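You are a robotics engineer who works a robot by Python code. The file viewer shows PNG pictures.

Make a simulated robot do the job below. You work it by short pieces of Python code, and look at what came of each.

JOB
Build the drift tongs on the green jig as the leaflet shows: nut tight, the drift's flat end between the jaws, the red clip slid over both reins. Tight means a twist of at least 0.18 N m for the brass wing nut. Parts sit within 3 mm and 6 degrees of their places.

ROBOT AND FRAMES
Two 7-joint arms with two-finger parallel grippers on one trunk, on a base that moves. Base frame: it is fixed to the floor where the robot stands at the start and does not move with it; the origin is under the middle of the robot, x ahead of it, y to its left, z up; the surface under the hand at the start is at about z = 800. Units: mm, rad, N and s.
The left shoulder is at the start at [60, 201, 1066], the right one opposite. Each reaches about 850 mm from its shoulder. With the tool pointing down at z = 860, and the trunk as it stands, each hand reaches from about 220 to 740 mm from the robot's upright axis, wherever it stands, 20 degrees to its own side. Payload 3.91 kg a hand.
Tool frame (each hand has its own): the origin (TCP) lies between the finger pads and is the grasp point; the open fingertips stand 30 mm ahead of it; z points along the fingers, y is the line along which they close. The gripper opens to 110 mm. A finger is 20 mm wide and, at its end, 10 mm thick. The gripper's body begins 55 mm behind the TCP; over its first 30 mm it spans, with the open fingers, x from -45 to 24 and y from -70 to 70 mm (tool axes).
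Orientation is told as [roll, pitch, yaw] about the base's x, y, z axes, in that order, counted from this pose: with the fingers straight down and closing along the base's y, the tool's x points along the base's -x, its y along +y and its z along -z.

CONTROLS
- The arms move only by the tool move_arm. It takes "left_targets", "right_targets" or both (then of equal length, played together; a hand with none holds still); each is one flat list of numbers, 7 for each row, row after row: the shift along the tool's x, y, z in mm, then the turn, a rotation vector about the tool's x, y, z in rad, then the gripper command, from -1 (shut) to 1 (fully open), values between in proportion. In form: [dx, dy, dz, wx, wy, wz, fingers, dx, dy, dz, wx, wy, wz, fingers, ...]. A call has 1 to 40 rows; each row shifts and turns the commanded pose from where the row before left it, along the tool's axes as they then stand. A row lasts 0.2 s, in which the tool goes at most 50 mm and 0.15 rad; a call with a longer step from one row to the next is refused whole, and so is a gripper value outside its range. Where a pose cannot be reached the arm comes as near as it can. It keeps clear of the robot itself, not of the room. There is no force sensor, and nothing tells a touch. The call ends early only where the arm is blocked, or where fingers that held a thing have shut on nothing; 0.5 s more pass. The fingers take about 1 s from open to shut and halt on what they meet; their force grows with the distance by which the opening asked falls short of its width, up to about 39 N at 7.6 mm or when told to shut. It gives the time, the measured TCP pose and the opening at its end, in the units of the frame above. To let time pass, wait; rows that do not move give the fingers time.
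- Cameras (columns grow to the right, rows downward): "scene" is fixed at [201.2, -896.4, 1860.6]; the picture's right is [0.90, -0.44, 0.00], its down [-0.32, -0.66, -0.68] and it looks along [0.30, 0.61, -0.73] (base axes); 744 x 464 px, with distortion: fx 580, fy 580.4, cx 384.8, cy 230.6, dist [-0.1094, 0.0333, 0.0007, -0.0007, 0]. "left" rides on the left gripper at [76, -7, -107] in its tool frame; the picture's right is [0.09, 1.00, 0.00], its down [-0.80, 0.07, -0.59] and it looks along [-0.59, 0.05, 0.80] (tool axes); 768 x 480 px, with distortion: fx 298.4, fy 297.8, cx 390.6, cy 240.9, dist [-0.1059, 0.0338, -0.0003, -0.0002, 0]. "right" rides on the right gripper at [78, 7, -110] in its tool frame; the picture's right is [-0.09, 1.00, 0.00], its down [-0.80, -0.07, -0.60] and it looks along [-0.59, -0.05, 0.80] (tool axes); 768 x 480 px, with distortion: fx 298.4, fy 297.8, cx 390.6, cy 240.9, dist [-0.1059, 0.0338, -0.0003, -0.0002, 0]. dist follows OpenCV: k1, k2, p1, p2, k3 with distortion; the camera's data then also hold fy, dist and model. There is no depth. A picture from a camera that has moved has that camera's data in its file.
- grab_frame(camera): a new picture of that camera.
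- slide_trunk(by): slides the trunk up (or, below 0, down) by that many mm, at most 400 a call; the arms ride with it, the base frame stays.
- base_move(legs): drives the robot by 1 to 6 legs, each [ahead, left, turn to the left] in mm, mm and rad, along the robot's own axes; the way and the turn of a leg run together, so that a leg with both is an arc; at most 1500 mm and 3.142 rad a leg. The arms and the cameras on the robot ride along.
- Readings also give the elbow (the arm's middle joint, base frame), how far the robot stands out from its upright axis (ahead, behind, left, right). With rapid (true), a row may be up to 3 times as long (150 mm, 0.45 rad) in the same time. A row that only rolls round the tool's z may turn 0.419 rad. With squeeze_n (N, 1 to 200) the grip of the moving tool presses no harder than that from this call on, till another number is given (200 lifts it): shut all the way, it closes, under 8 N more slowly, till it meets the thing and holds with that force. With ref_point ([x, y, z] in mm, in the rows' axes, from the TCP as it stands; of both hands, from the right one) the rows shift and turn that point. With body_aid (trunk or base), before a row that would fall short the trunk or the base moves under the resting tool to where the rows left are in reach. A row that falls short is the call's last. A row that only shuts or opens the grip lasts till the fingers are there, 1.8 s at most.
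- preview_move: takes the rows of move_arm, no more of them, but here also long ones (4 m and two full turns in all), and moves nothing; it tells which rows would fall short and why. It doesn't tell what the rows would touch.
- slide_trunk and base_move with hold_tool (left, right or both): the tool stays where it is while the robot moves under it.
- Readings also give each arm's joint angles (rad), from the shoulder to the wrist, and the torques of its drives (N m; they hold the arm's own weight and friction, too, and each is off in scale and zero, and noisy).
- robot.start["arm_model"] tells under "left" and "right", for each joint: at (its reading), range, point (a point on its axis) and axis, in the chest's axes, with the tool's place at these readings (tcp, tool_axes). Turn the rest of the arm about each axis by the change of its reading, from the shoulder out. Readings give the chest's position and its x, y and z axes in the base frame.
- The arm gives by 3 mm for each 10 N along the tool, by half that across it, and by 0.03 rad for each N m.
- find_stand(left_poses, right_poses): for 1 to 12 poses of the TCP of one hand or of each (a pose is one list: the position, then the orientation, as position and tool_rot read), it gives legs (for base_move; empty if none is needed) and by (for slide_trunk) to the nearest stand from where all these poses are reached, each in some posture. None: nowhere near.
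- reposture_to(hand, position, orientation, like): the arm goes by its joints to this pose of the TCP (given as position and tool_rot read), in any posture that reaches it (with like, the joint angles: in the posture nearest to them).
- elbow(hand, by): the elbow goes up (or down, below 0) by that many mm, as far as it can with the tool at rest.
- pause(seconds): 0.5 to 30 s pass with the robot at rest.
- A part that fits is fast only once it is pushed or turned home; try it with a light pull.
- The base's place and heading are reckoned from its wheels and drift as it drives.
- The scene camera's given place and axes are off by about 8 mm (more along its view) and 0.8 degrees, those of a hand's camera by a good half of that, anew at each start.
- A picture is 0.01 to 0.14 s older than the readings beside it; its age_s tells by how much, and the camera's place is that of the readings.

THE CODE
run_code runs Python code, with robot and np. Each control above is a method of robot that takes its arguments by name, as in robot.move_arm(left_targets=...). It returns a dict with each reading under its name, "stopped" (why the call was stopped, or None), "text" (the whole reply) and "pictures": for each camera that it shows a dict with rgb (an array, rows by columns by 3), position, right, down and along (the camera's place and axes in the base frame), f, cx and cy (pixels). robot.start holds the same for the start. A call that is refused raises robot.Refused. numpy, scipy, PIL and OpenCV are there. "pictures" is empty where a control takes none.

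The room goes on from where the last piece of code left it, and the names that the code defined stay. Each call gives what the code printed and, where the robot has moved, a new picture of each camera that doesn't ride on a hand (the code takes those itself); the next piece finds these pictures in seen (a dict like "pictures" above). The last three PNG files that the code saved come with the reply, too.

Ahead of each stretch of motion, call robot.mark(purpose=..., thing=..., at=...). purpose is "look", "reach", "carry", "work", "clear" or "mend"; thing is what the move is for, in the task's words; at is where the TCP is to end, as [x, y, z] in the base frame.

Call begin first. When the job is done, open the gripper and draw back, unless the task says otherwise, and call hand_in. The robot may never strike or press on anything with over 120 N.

Request:
begin()

```text
The code runs in /workdir/runs/start0.
time: 0.0
left_position: [428.0, 121.7, 1073.6]
left_tool_rot: [-0.001, -0.001, -0.002]
left_opening: 109.9
left_joint angles: [-0.454, 0.358, -0.091, 1.691, -0.311, 1.237, 0.489]
left_joint torques: [-5.18, -9.61, 2.72, -5.68, 0.02, -0.08, -0.03]
left_elbow: [165.8, 260.3, 1380.8]
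right_position: [416.8, -158.2, 1157.3]
right_tool_rot: [0.0, 0.001, 0.0]
right_opening: 110.0
right_joint angles: [-0.229, 0.234, 0.19, 1.548, -0.363, 1.517, 0.464]
right_joint torques: [-2.67, -7.02, 2.46, -5.27, -0.05, 0.05, -0.15]
right_elbow: [133.6, -297.8, 1380.7]
trunk travel left (down, up): [-510.0, 80.0]
robot x, y, heading: [1.7, 3.4, -0.004]
stands out: [479.0, 287.0, 329.0, 372.0]
chest position: [2.1, -0.6, 1065.7]
chest axes: [[1.0, 0.0, -0.0016], [0.0, 1.0, 0.0001], [0.0016, -0.0001, 1.0]]
at 0 s; pictures: scene
```

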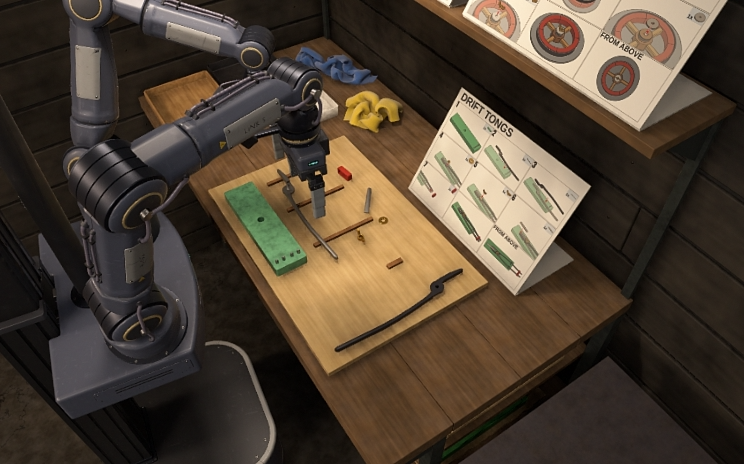

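```python
from PIL import Image
import cv2
print(robot.start.keys())
for k,v in robot.start.items():
    if k not in('pictures','text'): print(k,v)
P={}
for c in ['scene','left','right']:
    r=robot.grab_frame(camera=c)
    p=r['pictures'][c]; P[c]=p
    print(c,{k:v for k,v in p.items() if k!='rgb'})
im=Image.fromarray(P['scene']['rgb']).crop((190,70,610,390)).resize((1680,1280),Image.LANCZOS); im.save('scene.png')
for c in ['left','right']:
    Image.fromarray(P[c]['rgb']).resize((1536,960),Image.LANCZOS).save(c+'.png')
```

```text
dict_keys(['stopped', 'text', 'time', 'left_position', 'left_tool_rot', 'left_opening', 'left_joint angles', 'left_joint torques', 'left_elbow', 'right_position', 'right_tool_rot', 'right_opening', 'right_joint angles', 'right_joint torques', 'right_elbow', 'trunk travel left (down, up)', 'robot x, y, heading', 'stands out', 'chest position', 'chest axes', 'pictures', 'arm_model'])
stopped None
time 0.0
left_position [428.0, 121.7, 1073.6]
left_tool_rot [-0.001, -0.001, -0.002]
left_opening 109.9
left_joint angles [-0.454, 0.358, -0.091, 1.691, -0.311, 1.237, 0.489]
left_joint torques [-5.18, -9.61, 2.72, -5.68, 0.02, -0.08, -0.03]
left_elbow [165.8, 260.3, 1380.8]
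right_position [416.8, -158.2, 1157.3]
right_tool_rot [0.0, 0.001, 0.0]
right_opening 110.0
right_joint angles [-0.229, 0.234, 0.19, 1.548, -0.363, 1.517, 0.464]
right_joint torques [-2.67, -7.02, 2.46, -5.27, -0.05, 0.05, -0.15]
right_elbow [133.6, -297.8, 1380.7]
trunk travel left (down, up) [-510.0, 80.0]
robot x, y, heading [1.7, 3.4, -0.004]
stands out [479.0, 287.0, 329.0, 372.0]
chest position [2.1, -0.6, 1065.7]
chest axes [[1.0, 0.0, -0.0016], [0.0, 1.0, 0.0001], [0.0016, -0.0001, 1.0]]
arm_model {'left': {'at': [-0.45361, 0.35779, -0.09111, 1.69122, -0.31154, 1.23726, 0.48904], 'range': [[-2.25147, 2.25147], [-1.46608, 2.05949], [-2.56563, 2.56563], [0.03491, 2.6529], [-2.86234, 2.86234], [-2.00713, 2.00713], [-3.00197, 3.00197]], 'point': [[58.5, 146.3, -150.9], [58.3, 201.5, 0.3], [90.1, 219.5, 94.9], [164.2, 261.4, 315.6], [247.5, 217.0, 283.2], [424.6, 122.6, 214.4], [424.8, 122.5, 144.4]], 'axis': [[-0.0015, 0.343, 0.9393], [0.4387, 0.8443, -0.3076], [-0.3133, -0.1771, -0.933], [0.3602, 0.8869, -0.2893], [-0.8347, 0.4449, 0.3246], [0.4706, 0.8824, 0.0006], [-0.0029, 0.0009, 1.0]], 'slides': [False, False, False, False, False, False, False], 'tcp': [425.2, 122.4, 9.4], 'tool_axes': [[-1.0, 0.0009, -0.0029], [0.0009, 1.0, -0.0009], [0.0029, -0.0009, -1.0]]}, 'right': {'at': [-0.22864, 0.23318, 0.18989, 1.54758, -0.36303, 1.51582, 0.46496], 'range': [[-2.25147, 2.25147], [-1.46608, 2.05949], [-2.56563, 2.56563], [0.03491, 2.6529], [-2.86234, 2.86234], [-2.00713, 2.00713], [-3.00197, 3.00197]], 'point': [[58.5, -146.1, -150.8], [58.3, -201.3, 0.3], [81.0, -230.1, 94.9], [133.8, -297.4, 315.5], [223.0, -252.7, 310.2], [412.4, -157.9, 299.0], [412.6, -157.9, 229.0]], 'axis': [[0.0015, 0.3428, -0.9394], [-0.2272, 0.915, 0.3335], [0.2235, -0.2843, 0.9323], [-0.402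, 0.8445, 0.3539], [0.8929, 0.4471, -0.0528], [-0.4478, 0.8941, -0.0008], [0.0022, 0.0002, -1.0]], 'slides': [False, False, False, False, False, False, False], 'tcp': [412.9, -157.8, 94.0], 'tool_axes': [[-1.0, 0.0006, -0.0022], [0.0006, 1.0, 0.0002], [0.0022, 0.0002, -1.0]]}}
scene {'position': array([ 201.2, -896.4, 1860.6]), 'right': array([ 0.899 , -0.4379,  0.    ]), 'down': array([-0.3211, -0.6593, -0.6799]), 'along': array([ 0.2977,  0.6113, -0.7333]), 'f': 580.0, 'cx': 384.8, 'cy': 230.6, 'fy': 580.4, 'dist': array([-0.1094,  0.0333,  0.0007, -0.0007,  0.    ]), 'model': 'radial', 'age_s': 0.118}
left {'position': array([ 351.1,  114.6, 1179.9]), 'right': array([-8.540e-02,  9.963e-01, -5.000e-04]), 'down': array([0.8011, 0.0689, 0.5945]), 'along': array([ 0.5924,  0.0504, -0.8041]), 'f': 298.4, 'cx': 390.6, 'cy': 240.9, 'fy': 297.8, 'dist': array([-0.1059,  0.0338, -0.0003, -0.0002,  0.    ]), 'model': 'radial', 'age_s': 0.051}
right {'position': array([ 338.2, -151.5, 1267.9]), 'right': array([ 8.98e-02,  9.96e-01, -1.00e-04]), 'down': array([ 0.8018, -0.0723,  0.5932]), 'along': array([ 0.5907, -0.0533, -0.8051]), 'f': 298.4, 'cx': 390.6, 'cy': 240.9, 'fy': 297.8, 'dist': array([-0.1059,  0.0338, -0.0003, -0.0002,  0.    ]), 'model': 'radial', 'age_s': 0.039}
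at 0 s; pictures: scene.png, left.png, right.png
```

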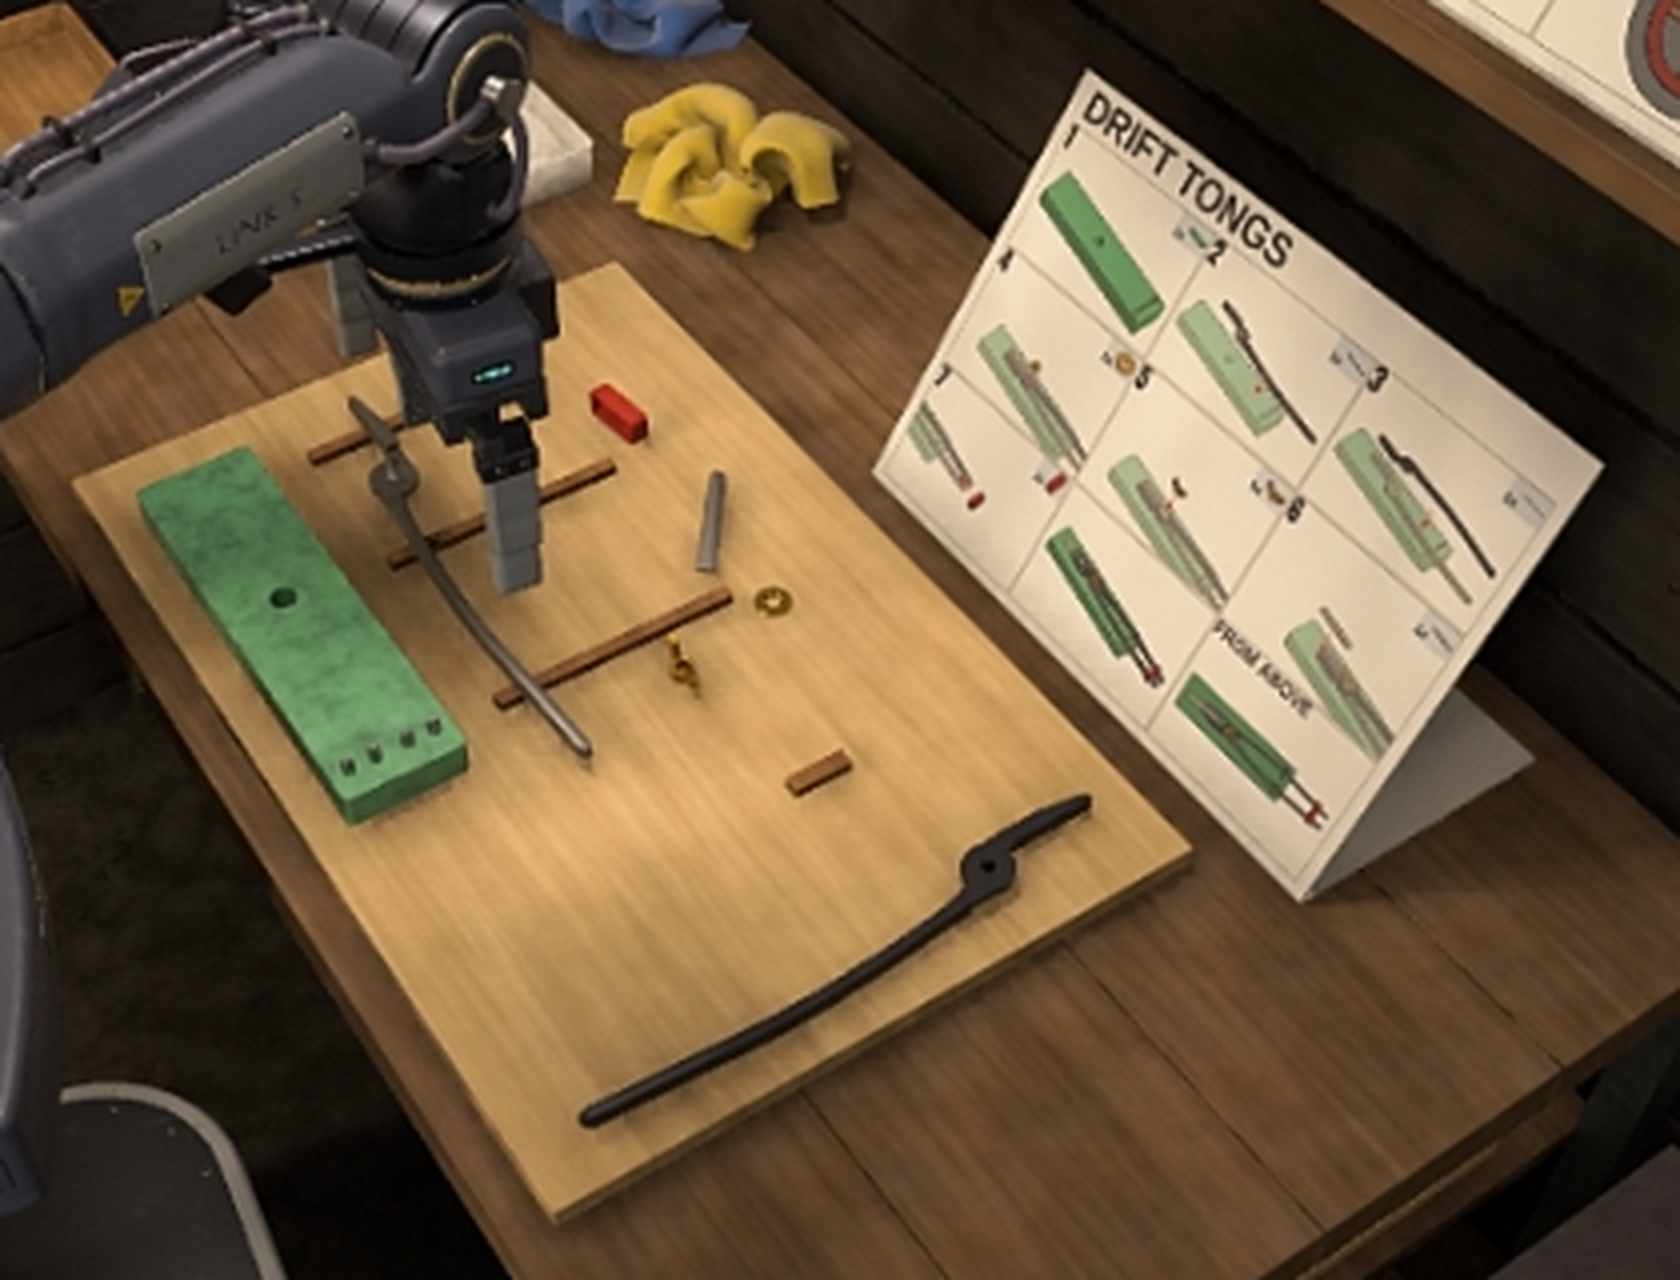

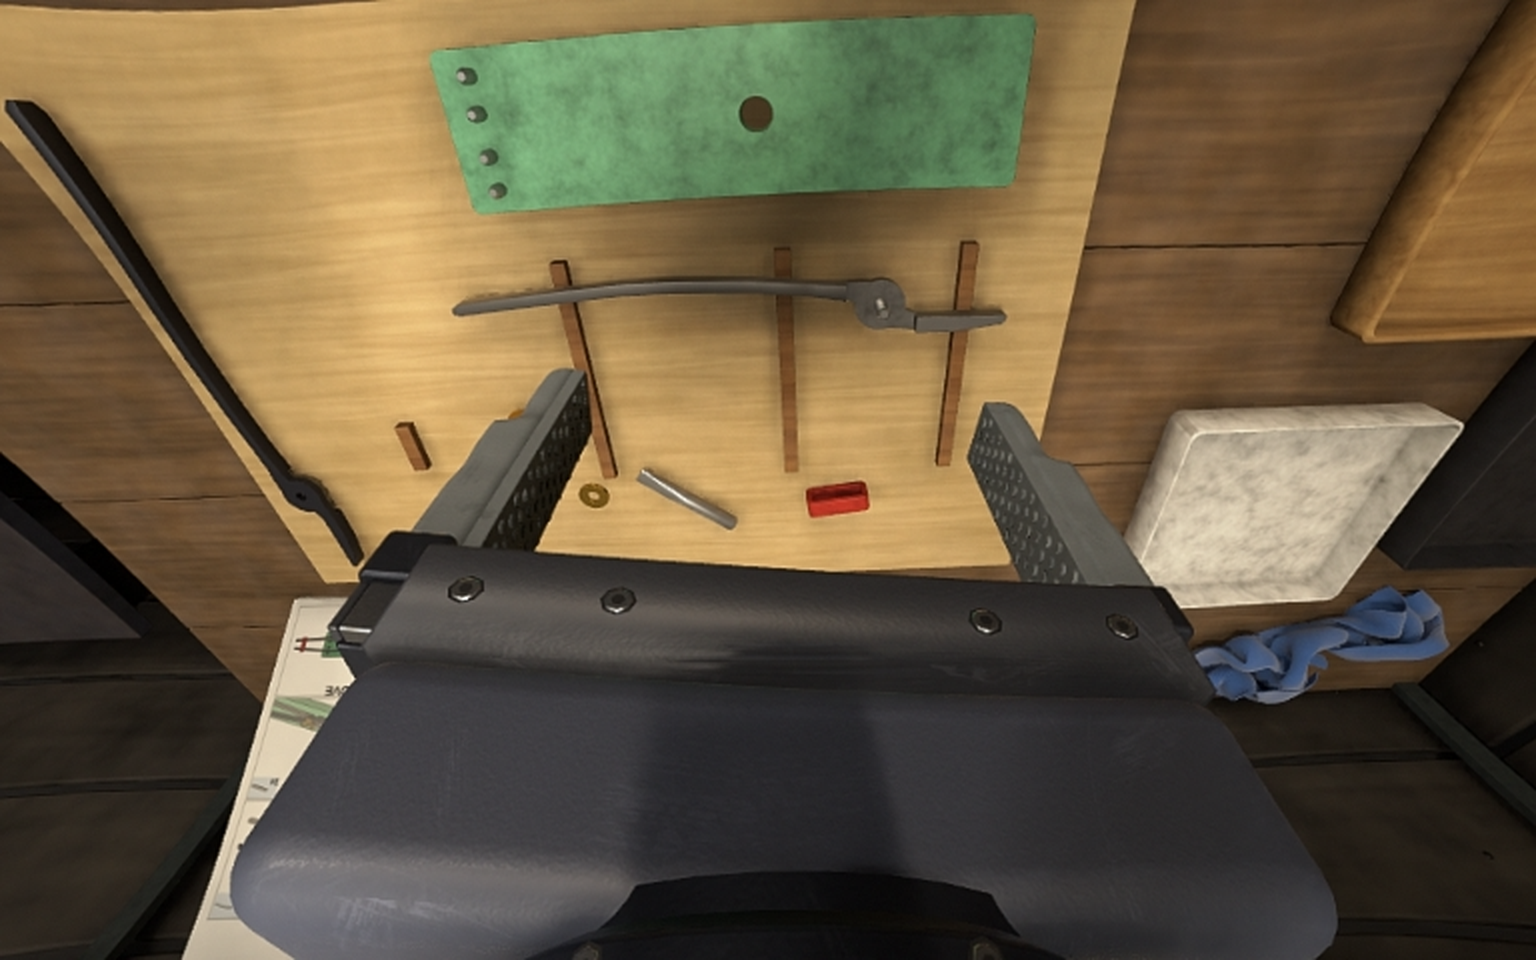

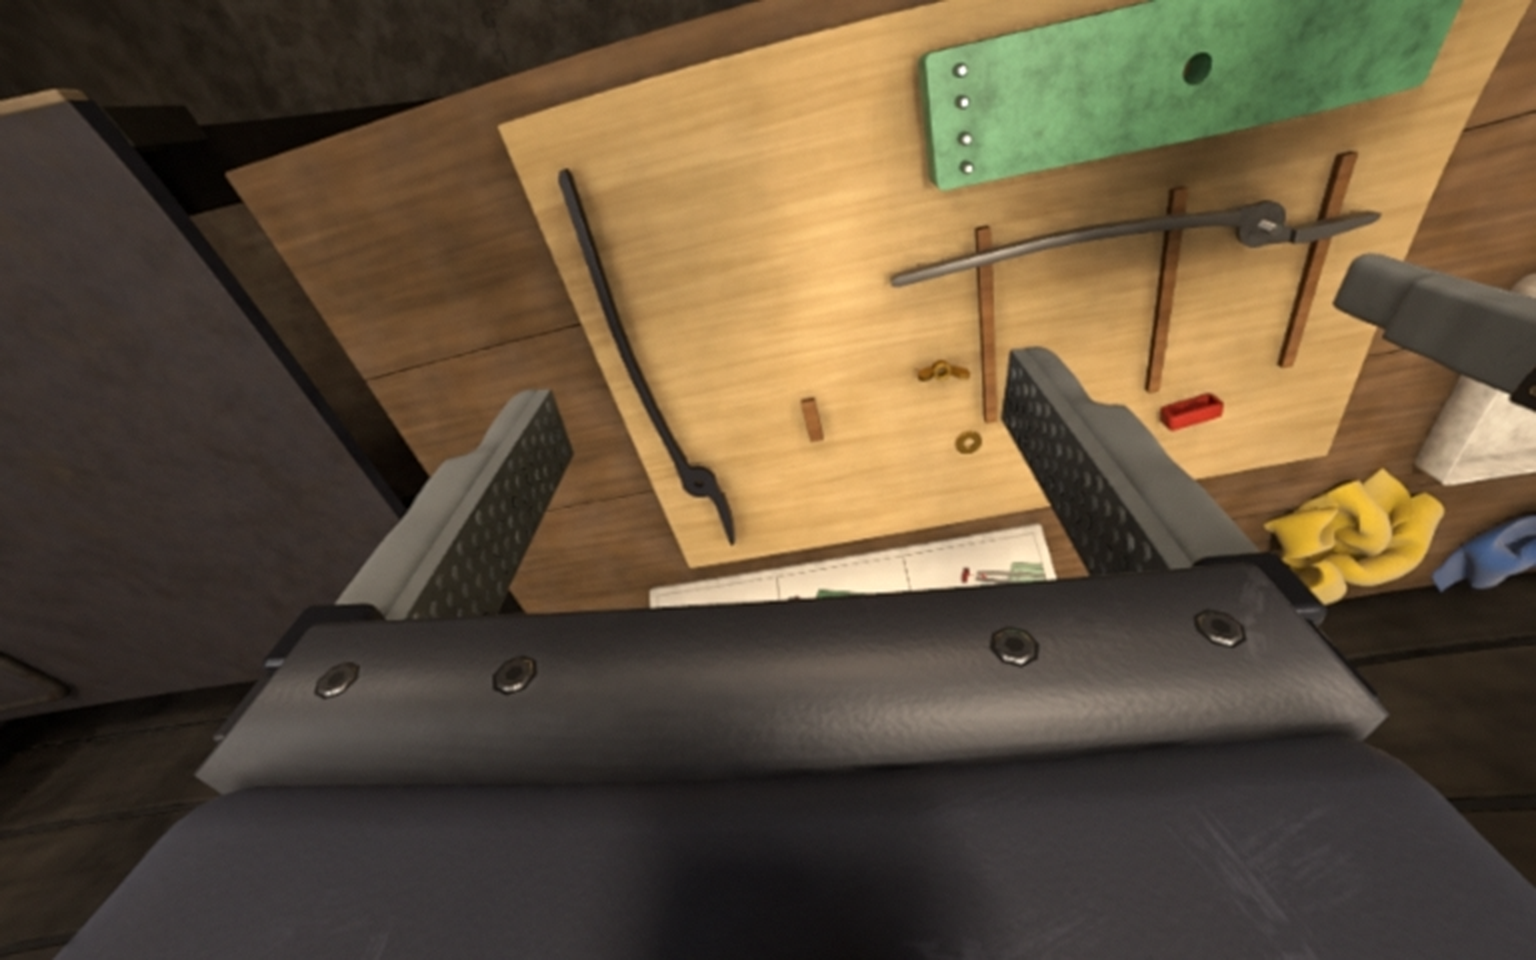

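```python
def avg(c,n=8):
    a=[]
    for i in range(n):
        p=robot.grab_frame(camera=c)['pictures'][c]; a.append(p['rgb'].astype(float))
    p=dict(p); p['rgbf']=np.mean(a,0); p['rgb']=np.clip(p['rgbf']+.5,0,255).astype(np.uint8); 
    p['sd']=np.std(a,0).mean()
    return p
P0={c:avg(c,8) for c in ['scene','left','right']}
print([P0[c]['sd'] for c in P0])
s=P0['scene']['rgb']
q=np.float32([[1088,68],[1604,466],[1305,903],[873,471]])/4+[190,70]-0.375
W,H=1680,1260
M=cv2.getPerspectiveTransform(np.float32(q),np.float32([[0,0],[W,0],[W,H],[0,H]]))
w=cv2.warpPerspective(s,M,(W,H),flags=cv2.INTER_LANCZOS4)
Image.fromarray(w).save('leaf.png')
print(robot.grab_frame(camera='left')['text'])
```

```text
[np.float64(0.6897248575971325), np.float64(4.388632565179214), np.float64(6.334231557158477)]
taken
at 0 s; pictures: leaf.png
```

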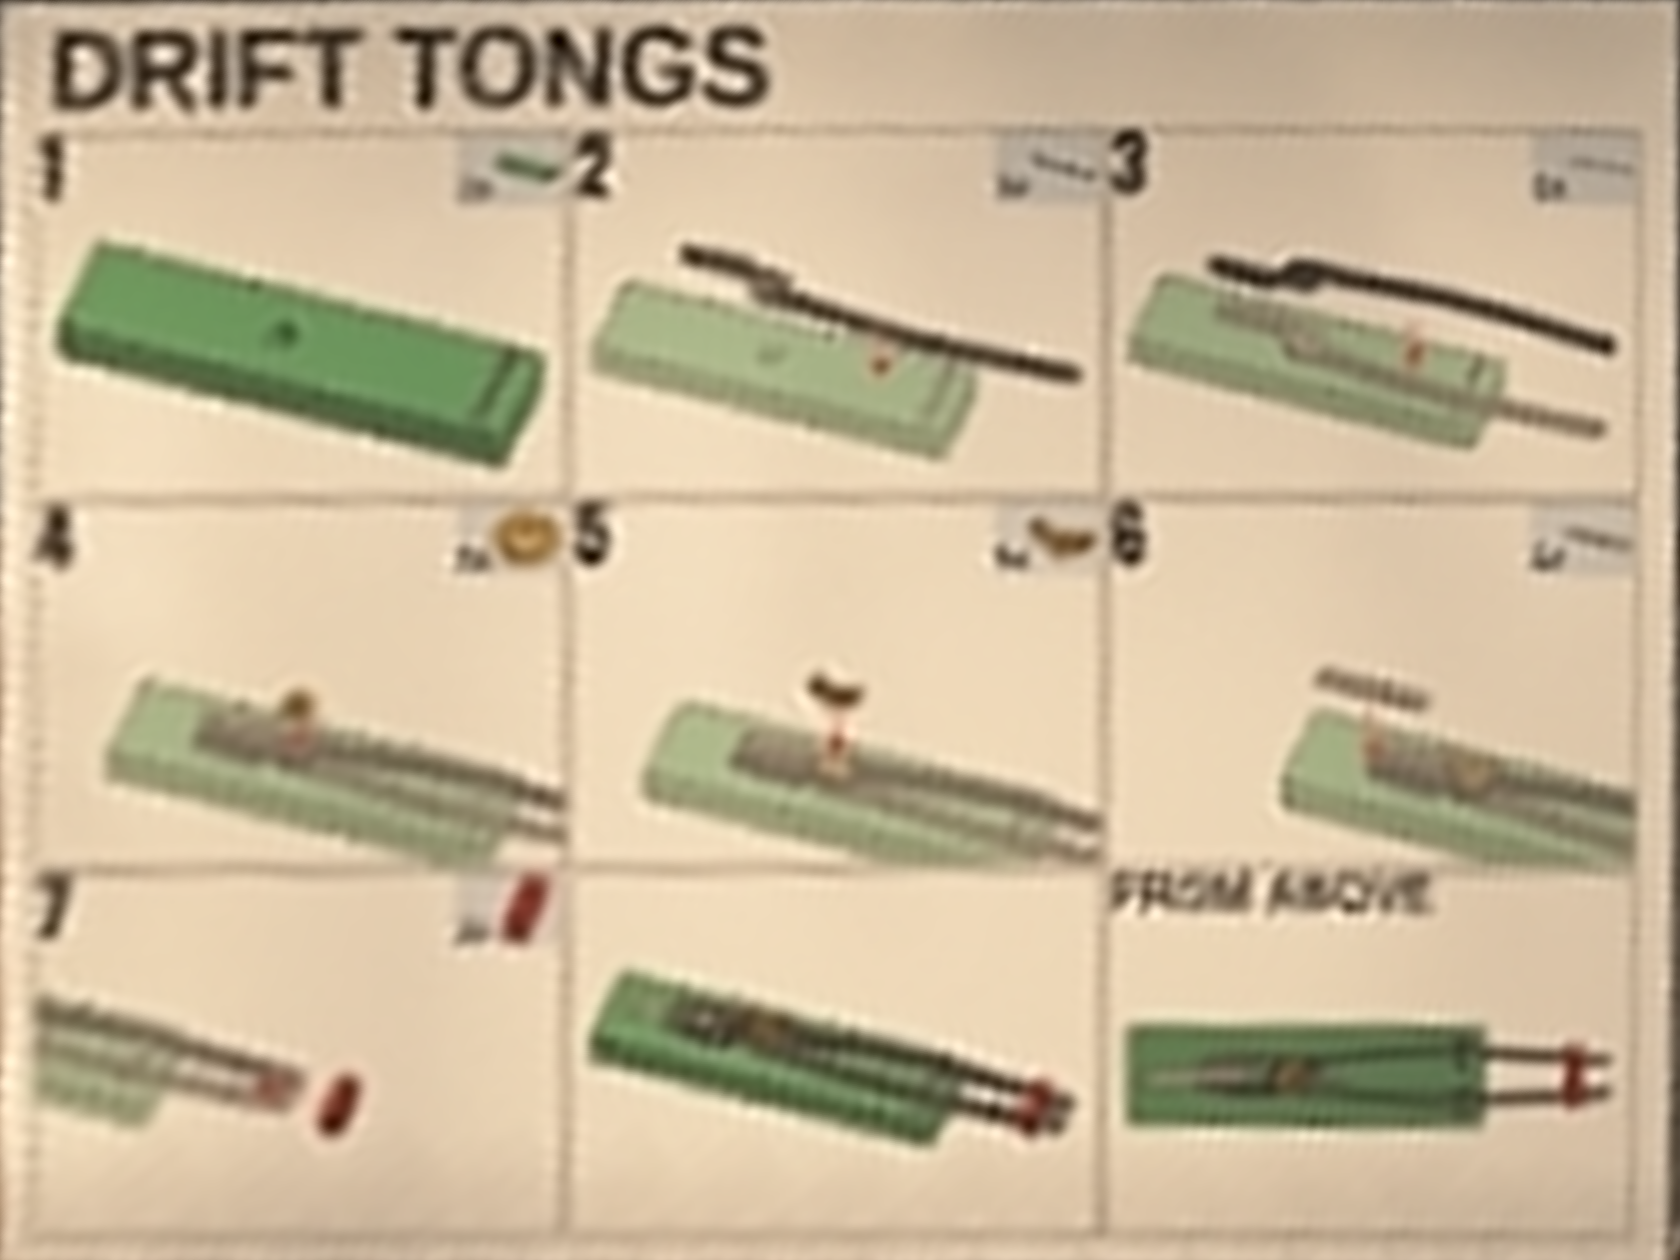

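```python
from scipy.spatial.transform import Rotation as Rot
from PIL import ImageDraw
def K(p): return np.array([[p['f'],0,p['cx']],[0,p['fy'],p['cy']],[0,0,1.]])
def Rc(p):
    R=np.array([p['right'],p['down'],p['along']],float); u,s_,vt=np.linalg.svd(R); return u@vt
def proj(p,X):
    X=np.asarray(X,float); sh=X.shape[:-1]
    c=(X.reshape(-1,3)-p['position'])@Rc(p).T
    x=c[:,0]/c[:,2]; y=c[:,1]/c[:,2]; k1,k2,p1,p2,k3=p['dist']; r2=x*x+y*y
    d=1+k1*r2+k2*r2*r2+k3*r2**3
    xd=x*d+2*p1*x*y+p2*(r2+2*x*x); yd=y*d+p1*(r2+2*y*y)+2*p2*x*y
    uv=np.stack([p['f']*xd+p['cx'],p['fy']*yd+p['cy']],-1); uv[c[:,2]<=0]=-1e4
    return uv.reshape(sh+(2,))
def ray(p,uv):
    n=cv2.undistortPointsIter(np.array([[uv]],float),K(p),np.array(p['dist']),None,None,(3,100,1e-10))[0,0]
    d=Rc(p).T@np.array([n[0],n[1],1]); return d/np.linalg.norm(d)
def onz(p,uv,z):
    d=ray(p,uv); return p['position']+d*(z-p['position'][2])/d[2]
def tri(obs):
    A=np.zeros((3,3));b=np.zeros(3)
    for p,uv in obs:
        d=ray(p,uv);Mx=np.eye(3)-np.outer(d,d);A+=Mx;b+=Mx@p['position']
    X=np.linalg.solve(A,b)
    return X,[np.round(proj(p,X)-uv,1) for p,uv in obs]
def crop(p,box,name,sc=6,grid=10,gam=1.0):
    x0,y0,x1,y1=box
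    a=p['rgb']
    if gam!=1: a=(255*(a/255.)**gam).astype(np.uint8)
    im=Image.fromarray(a).crop(box).resize(((x1-x0)*sc,(y1-y0)*sc),Image.BICUBIC)
    d=ImageDraw.Draw(im)
    if grid:
        for x in range(-(-x0//grid)*grid,x1,grid):
            X=(x-x0+.5)*sc; d.line([X,0,X,8],fill='cyan'); d.text((X+2,8),str(x),fill='cyan')
            for y in range(-(-y0//grid)*grid,y1,grid):
                Y=(y-y0+.5)*sc; d.ellipse([X-1,Y-1,X+1,Y+1],fill='cyan')
        for y in range(-(-y0//grid)*grid,y1,grid):
            Y=(y-y0+.5)*sc; d.line([0,Y,8,Y],fill='cyan'); d.text((10,Y-4),str(y),fill='cyan')
    if name: im.save(name)
    return im
def ortho(p,xr,yr,z,name,sc=4,grid=20,gam=1.0):
    # picture: up = +x, left = +y
    ys=yr[1]-(np.arange(int((yr[1]-yr[0])*sc))+.5)/sc; xs=xr[1]-(np.arange(int((xr[1]-xr[0])*sc))+.5)/sc
    Y,X=np.meshgrid(ys,xs); uv=proj(p,np.stack([X,Y,np.full_like(X,z)],-1)).astype(np.float32)
    a=p['rgb']
    if gam!=1: a=(255*(a/255.)**gam).astype(np.uint8)
    o=cv2.remap(a,uv[...,0],uv[...,1],cv2.INTER_CUBIC)
    im=Image.fromarray(o); d=ImageDraw.Draw(im)
    if grid:
        for y in np.arange(np.ceil(yr[0]/grid)*grid,yr[1],grid):
            U=(yr[1]-y)*sc; d.text((U+2,2),'%d'%y,fill='cyan')
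            for x in np.arange(np.ceil(xr[0]/grid)*grid,xr[1],grid):
                V=(xr[1]-x)*sc; d.line([U-3,V,U+3,V],fill='cyan');d.line([U,V-3,U,V+3],fill='cyan')
        for x in np.arange(np.ceil(xr[0]/grid)*grid,xr[1],grid): d.text((2,(xr[1]-x)*sc+2),'%d'%x,fill='cyan')
    if name: im.save(name)
    return im
np.set_printoptions(precision=2,suppress=True,linewidth=150)
S,L,R=P0['scene'],P0['left'],P0['right']
h=lambda u,v:(u/2-.25,v/2-.25)
sc_=lambda u,v:(u/4+190-.375,v/4+70-.375)
for n,o in dict(hole=[(L,h(756,114)),(R,h(1197,68)),(S,sc_(283,598))],
 washer=[(L,h(594,495)),(R,h(968,442)),(S,sc_(773,601))],
 boss2=[(L,h(301,495)),(R,h(699,484)),(S,sc_(989,866))],
 boardc=[(L,h(325,582)),(R,h(691,567)),(S,sc_(1192,850))],
 jigc=[(L,h(476,213)),(R,h(940,190)),(S,sc_(466,738))]).items():
    print(n,tri(o),tri(o[:2]))
crop(L,(200,0,540,280),'l.png',5,20)
crop(R,(420,0,760,280),'r.png',5,20)
crop(S,(215,150,425,290),'s.png',8,20)
```

```text
hole (array([361.62, 102.8 , 854.74]), [array([ -0.5, -14. ]), array([3.7, 4.9]), array([3.1, 0.6])]) (array([365.43, 103.42, 844.63]), [array([ 0.2, -9.9]), array([-1.5,  8.3])])
washer (array([632.42,  -6.37, 828.68]), [array([-2.4, -0.9]), array([3.9, 0.3]), array([1.1, 1.1])]) (array([643.63,  -7.95, 813.52]), [array([-0.1, -1.2]), array([0.2, 1. ])])
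boss2 (array([ 651.22, -245.83,  832.88]), [array([-5.3, -0.5]), array([ 5.1, -1. ]), array([1.8, 1. ])]) (array([ 671.  , -261.07,  808.92]), [array([-0.1, -0.5]), array([0.1, 0.5])])
boardc (array([ 765.96, -277.31,  820.13]), [array([-3.9, -0.1]), array([ 3.7, -1. ]), array([1.5, 0.5])]) (array([ 789.02, -291.9 ,  799.04]), [array([-0. , -0.3]), array([0.1, 0.2])])
jigc (array([421.49, -46.36, 849.43]), [array([-4.9, -8.5]), array([6.1, 2.8]), array([2.7, 1.1])]) (array([427.1 , -50.12, 833.4 ]), [array([-0.9, -6.3]), array([0.3, 5.1])])
at 0 s; pictures: l.png, r.png, s.png
```

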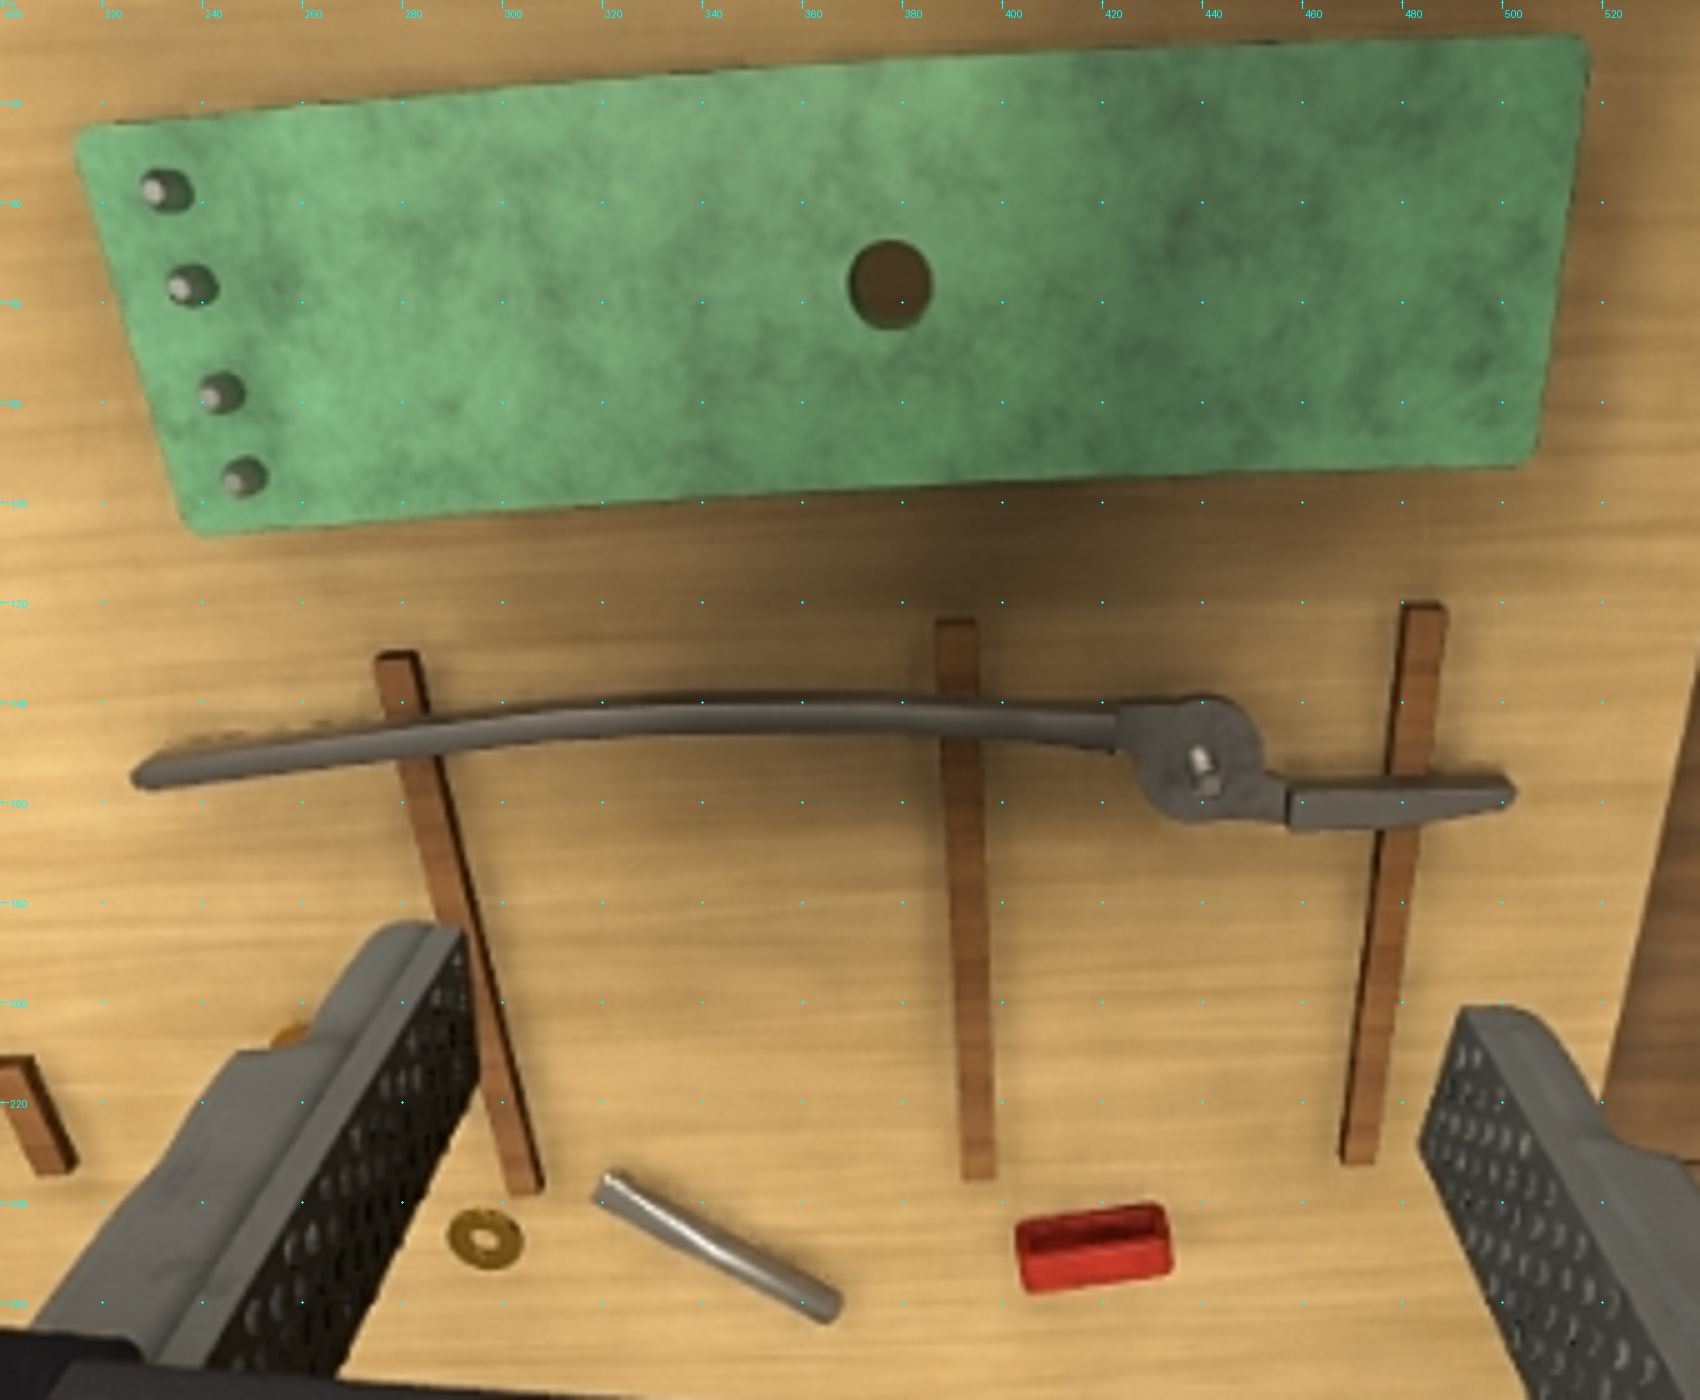

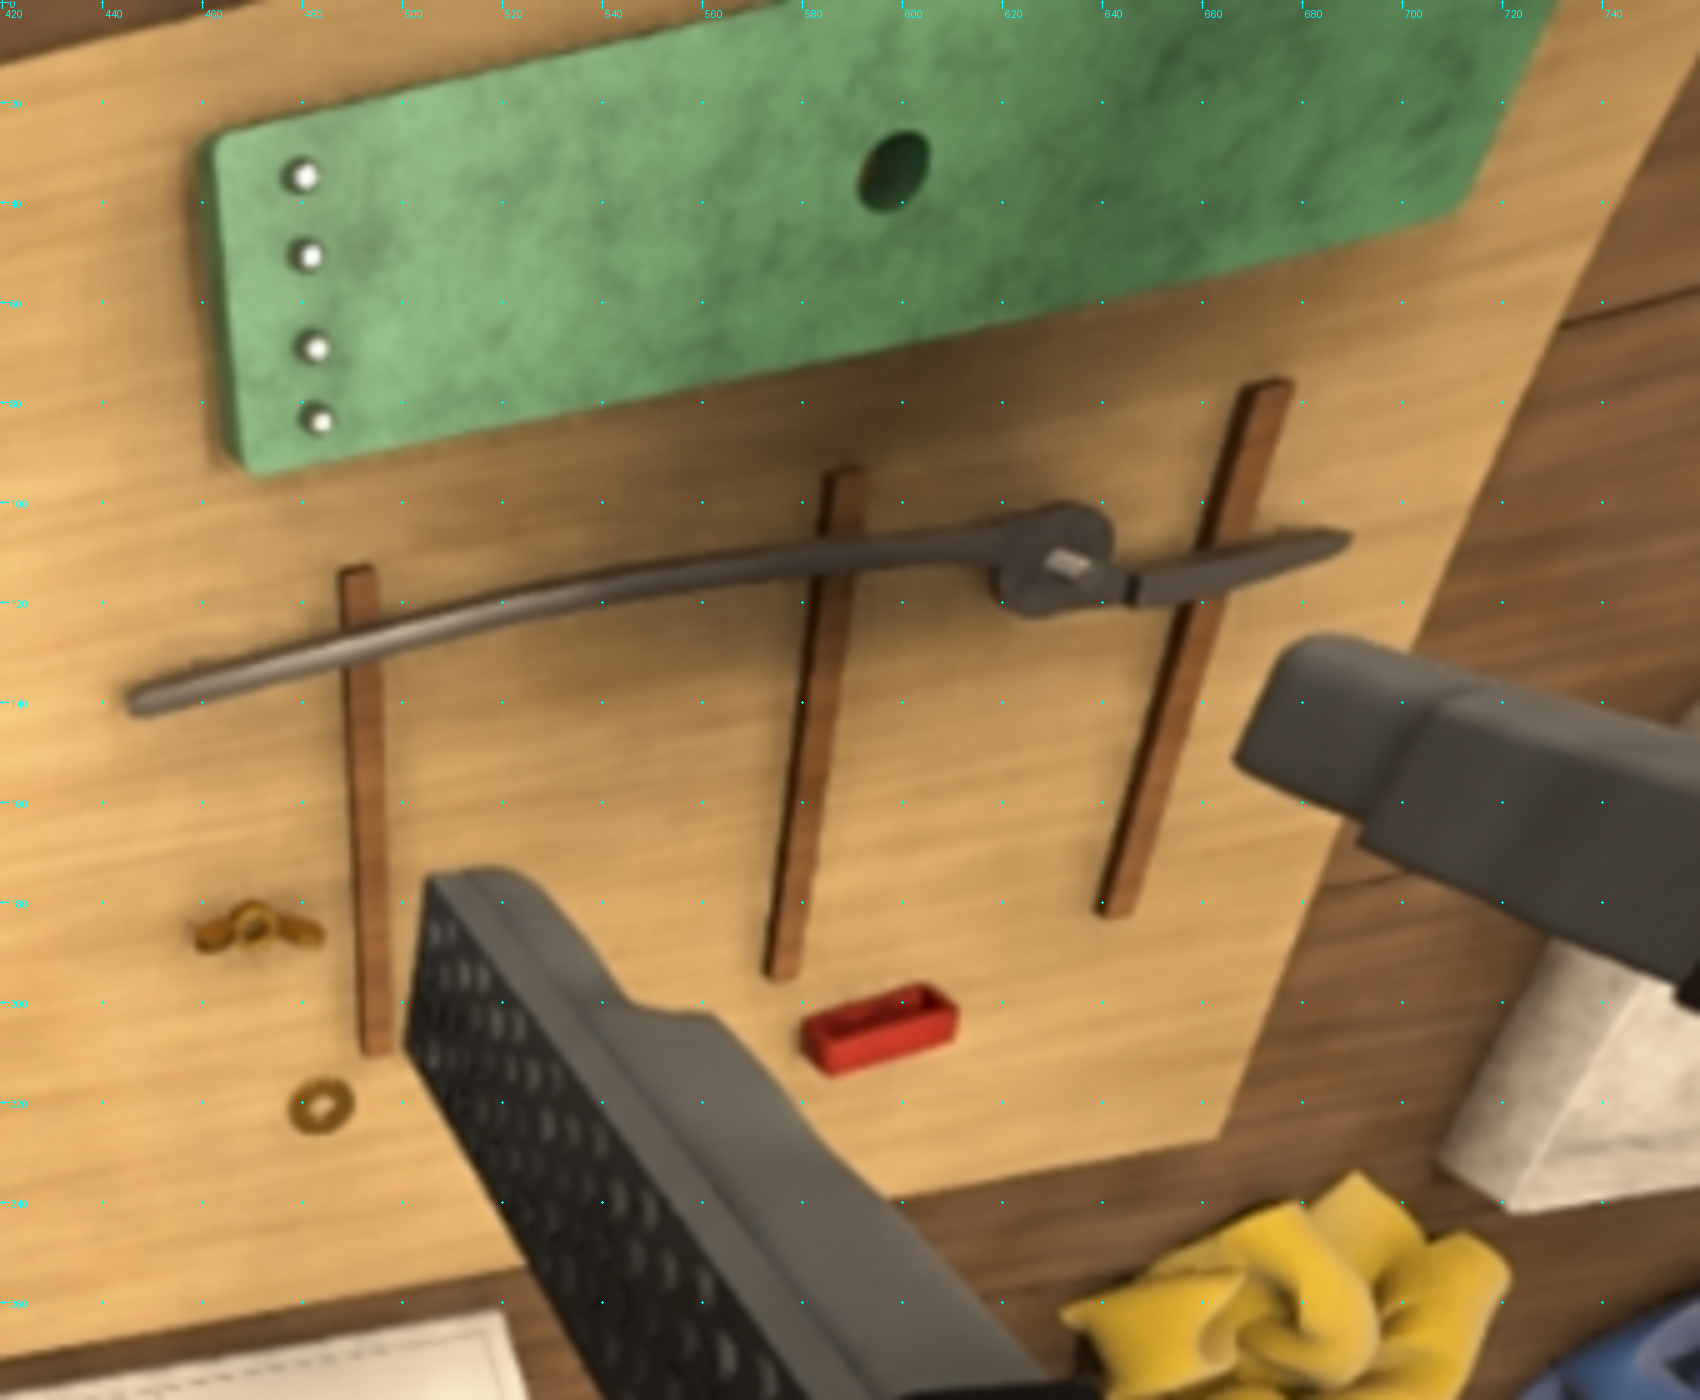

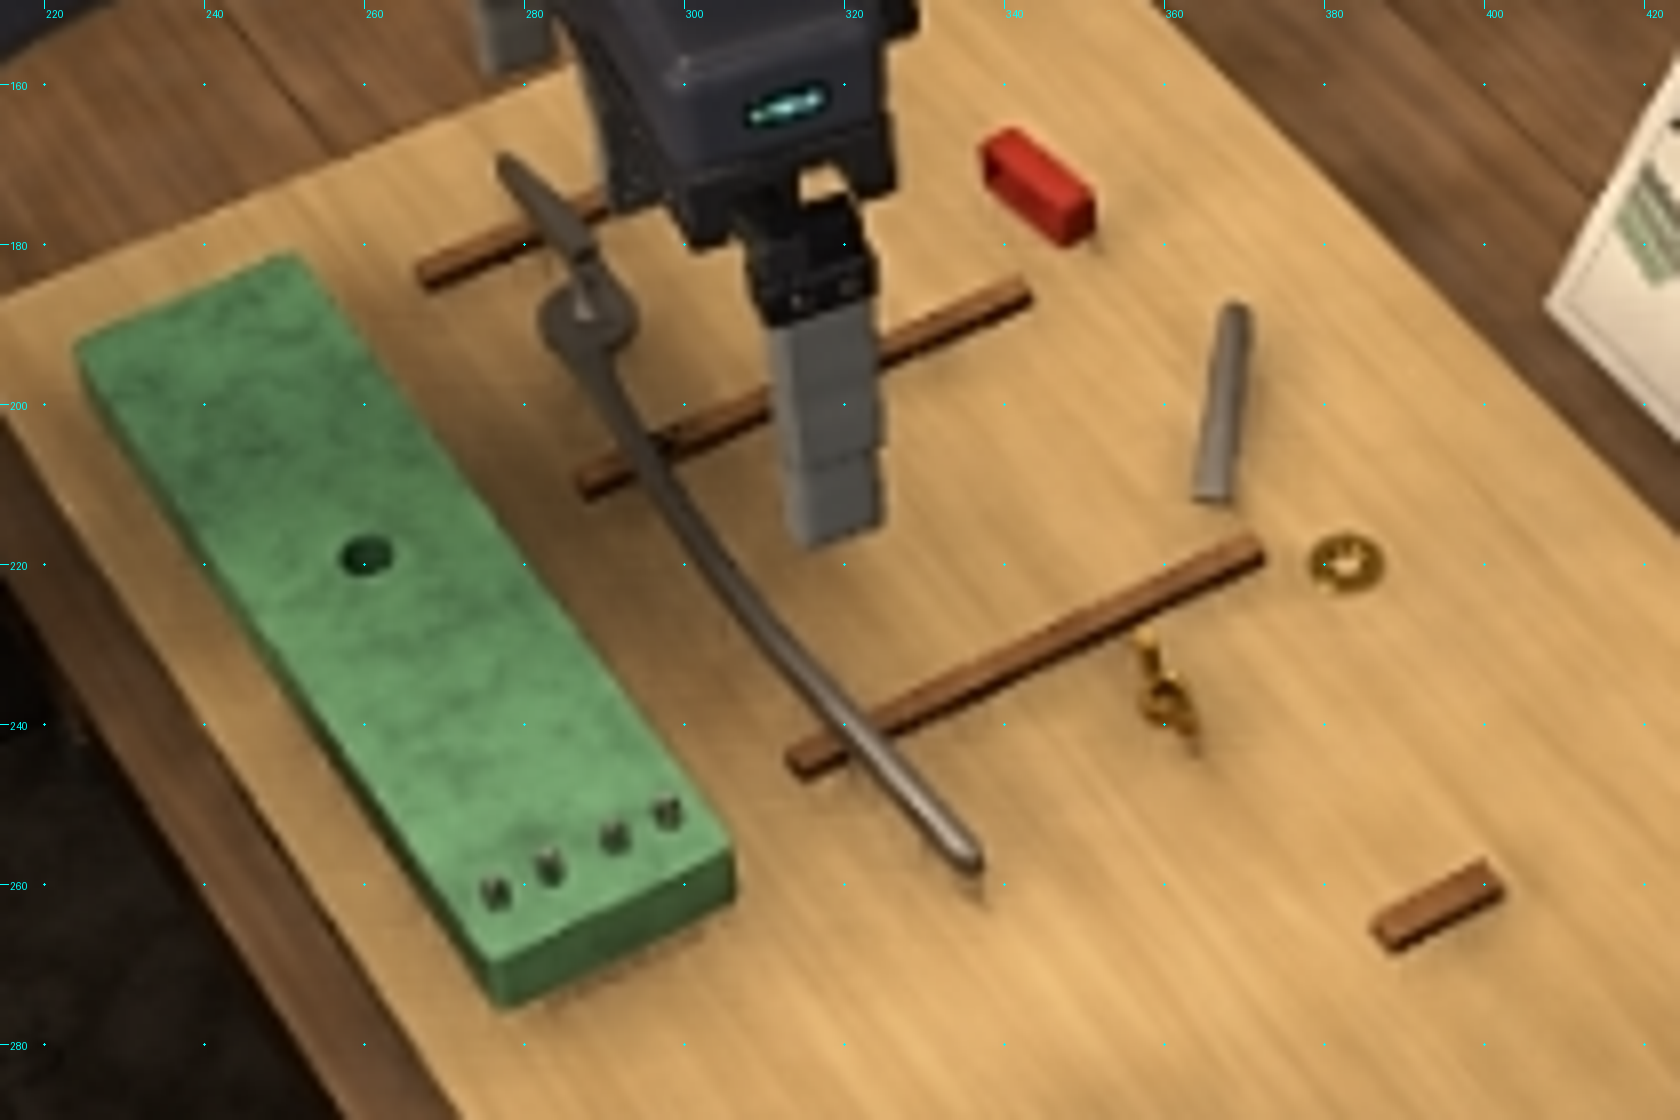

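```python
def stack(ims,name,horiz=False):
    if horiz:
        o=Image.new('RGB',(sum(i.width for i in ims),max(i.height for i in ims)));x=0
        for i in ims:o.paste(i,(x,0));x+=i.width
    else:
        o=Image.new('RGB',(max(i.width for i in ims),sum(i.height for i in ims)));y=0
        for i in ims:o.paste(i,(0,y));y+=i.height
    if name:o.save(name)
    return o
stack([crop(L,(200,170,325,320),None,7,10,0.6),crop(L,(470,180,595,330),None,7,10,0.6)],'l.png',True)
stack([crop(R,(155,185,295,355),None,6,10,0.6),crop(R,(490,165,630,335),None,6,10,0.6)],'r.png',True)
stack([crop(L,(0,30,230,310),None,4,20,0.7),crop(R,(230,40,430,320),None,4,20,0.7)],'s.png',True)
```

```text
at 0 s; pictures: l.png, r.png, s.png
```

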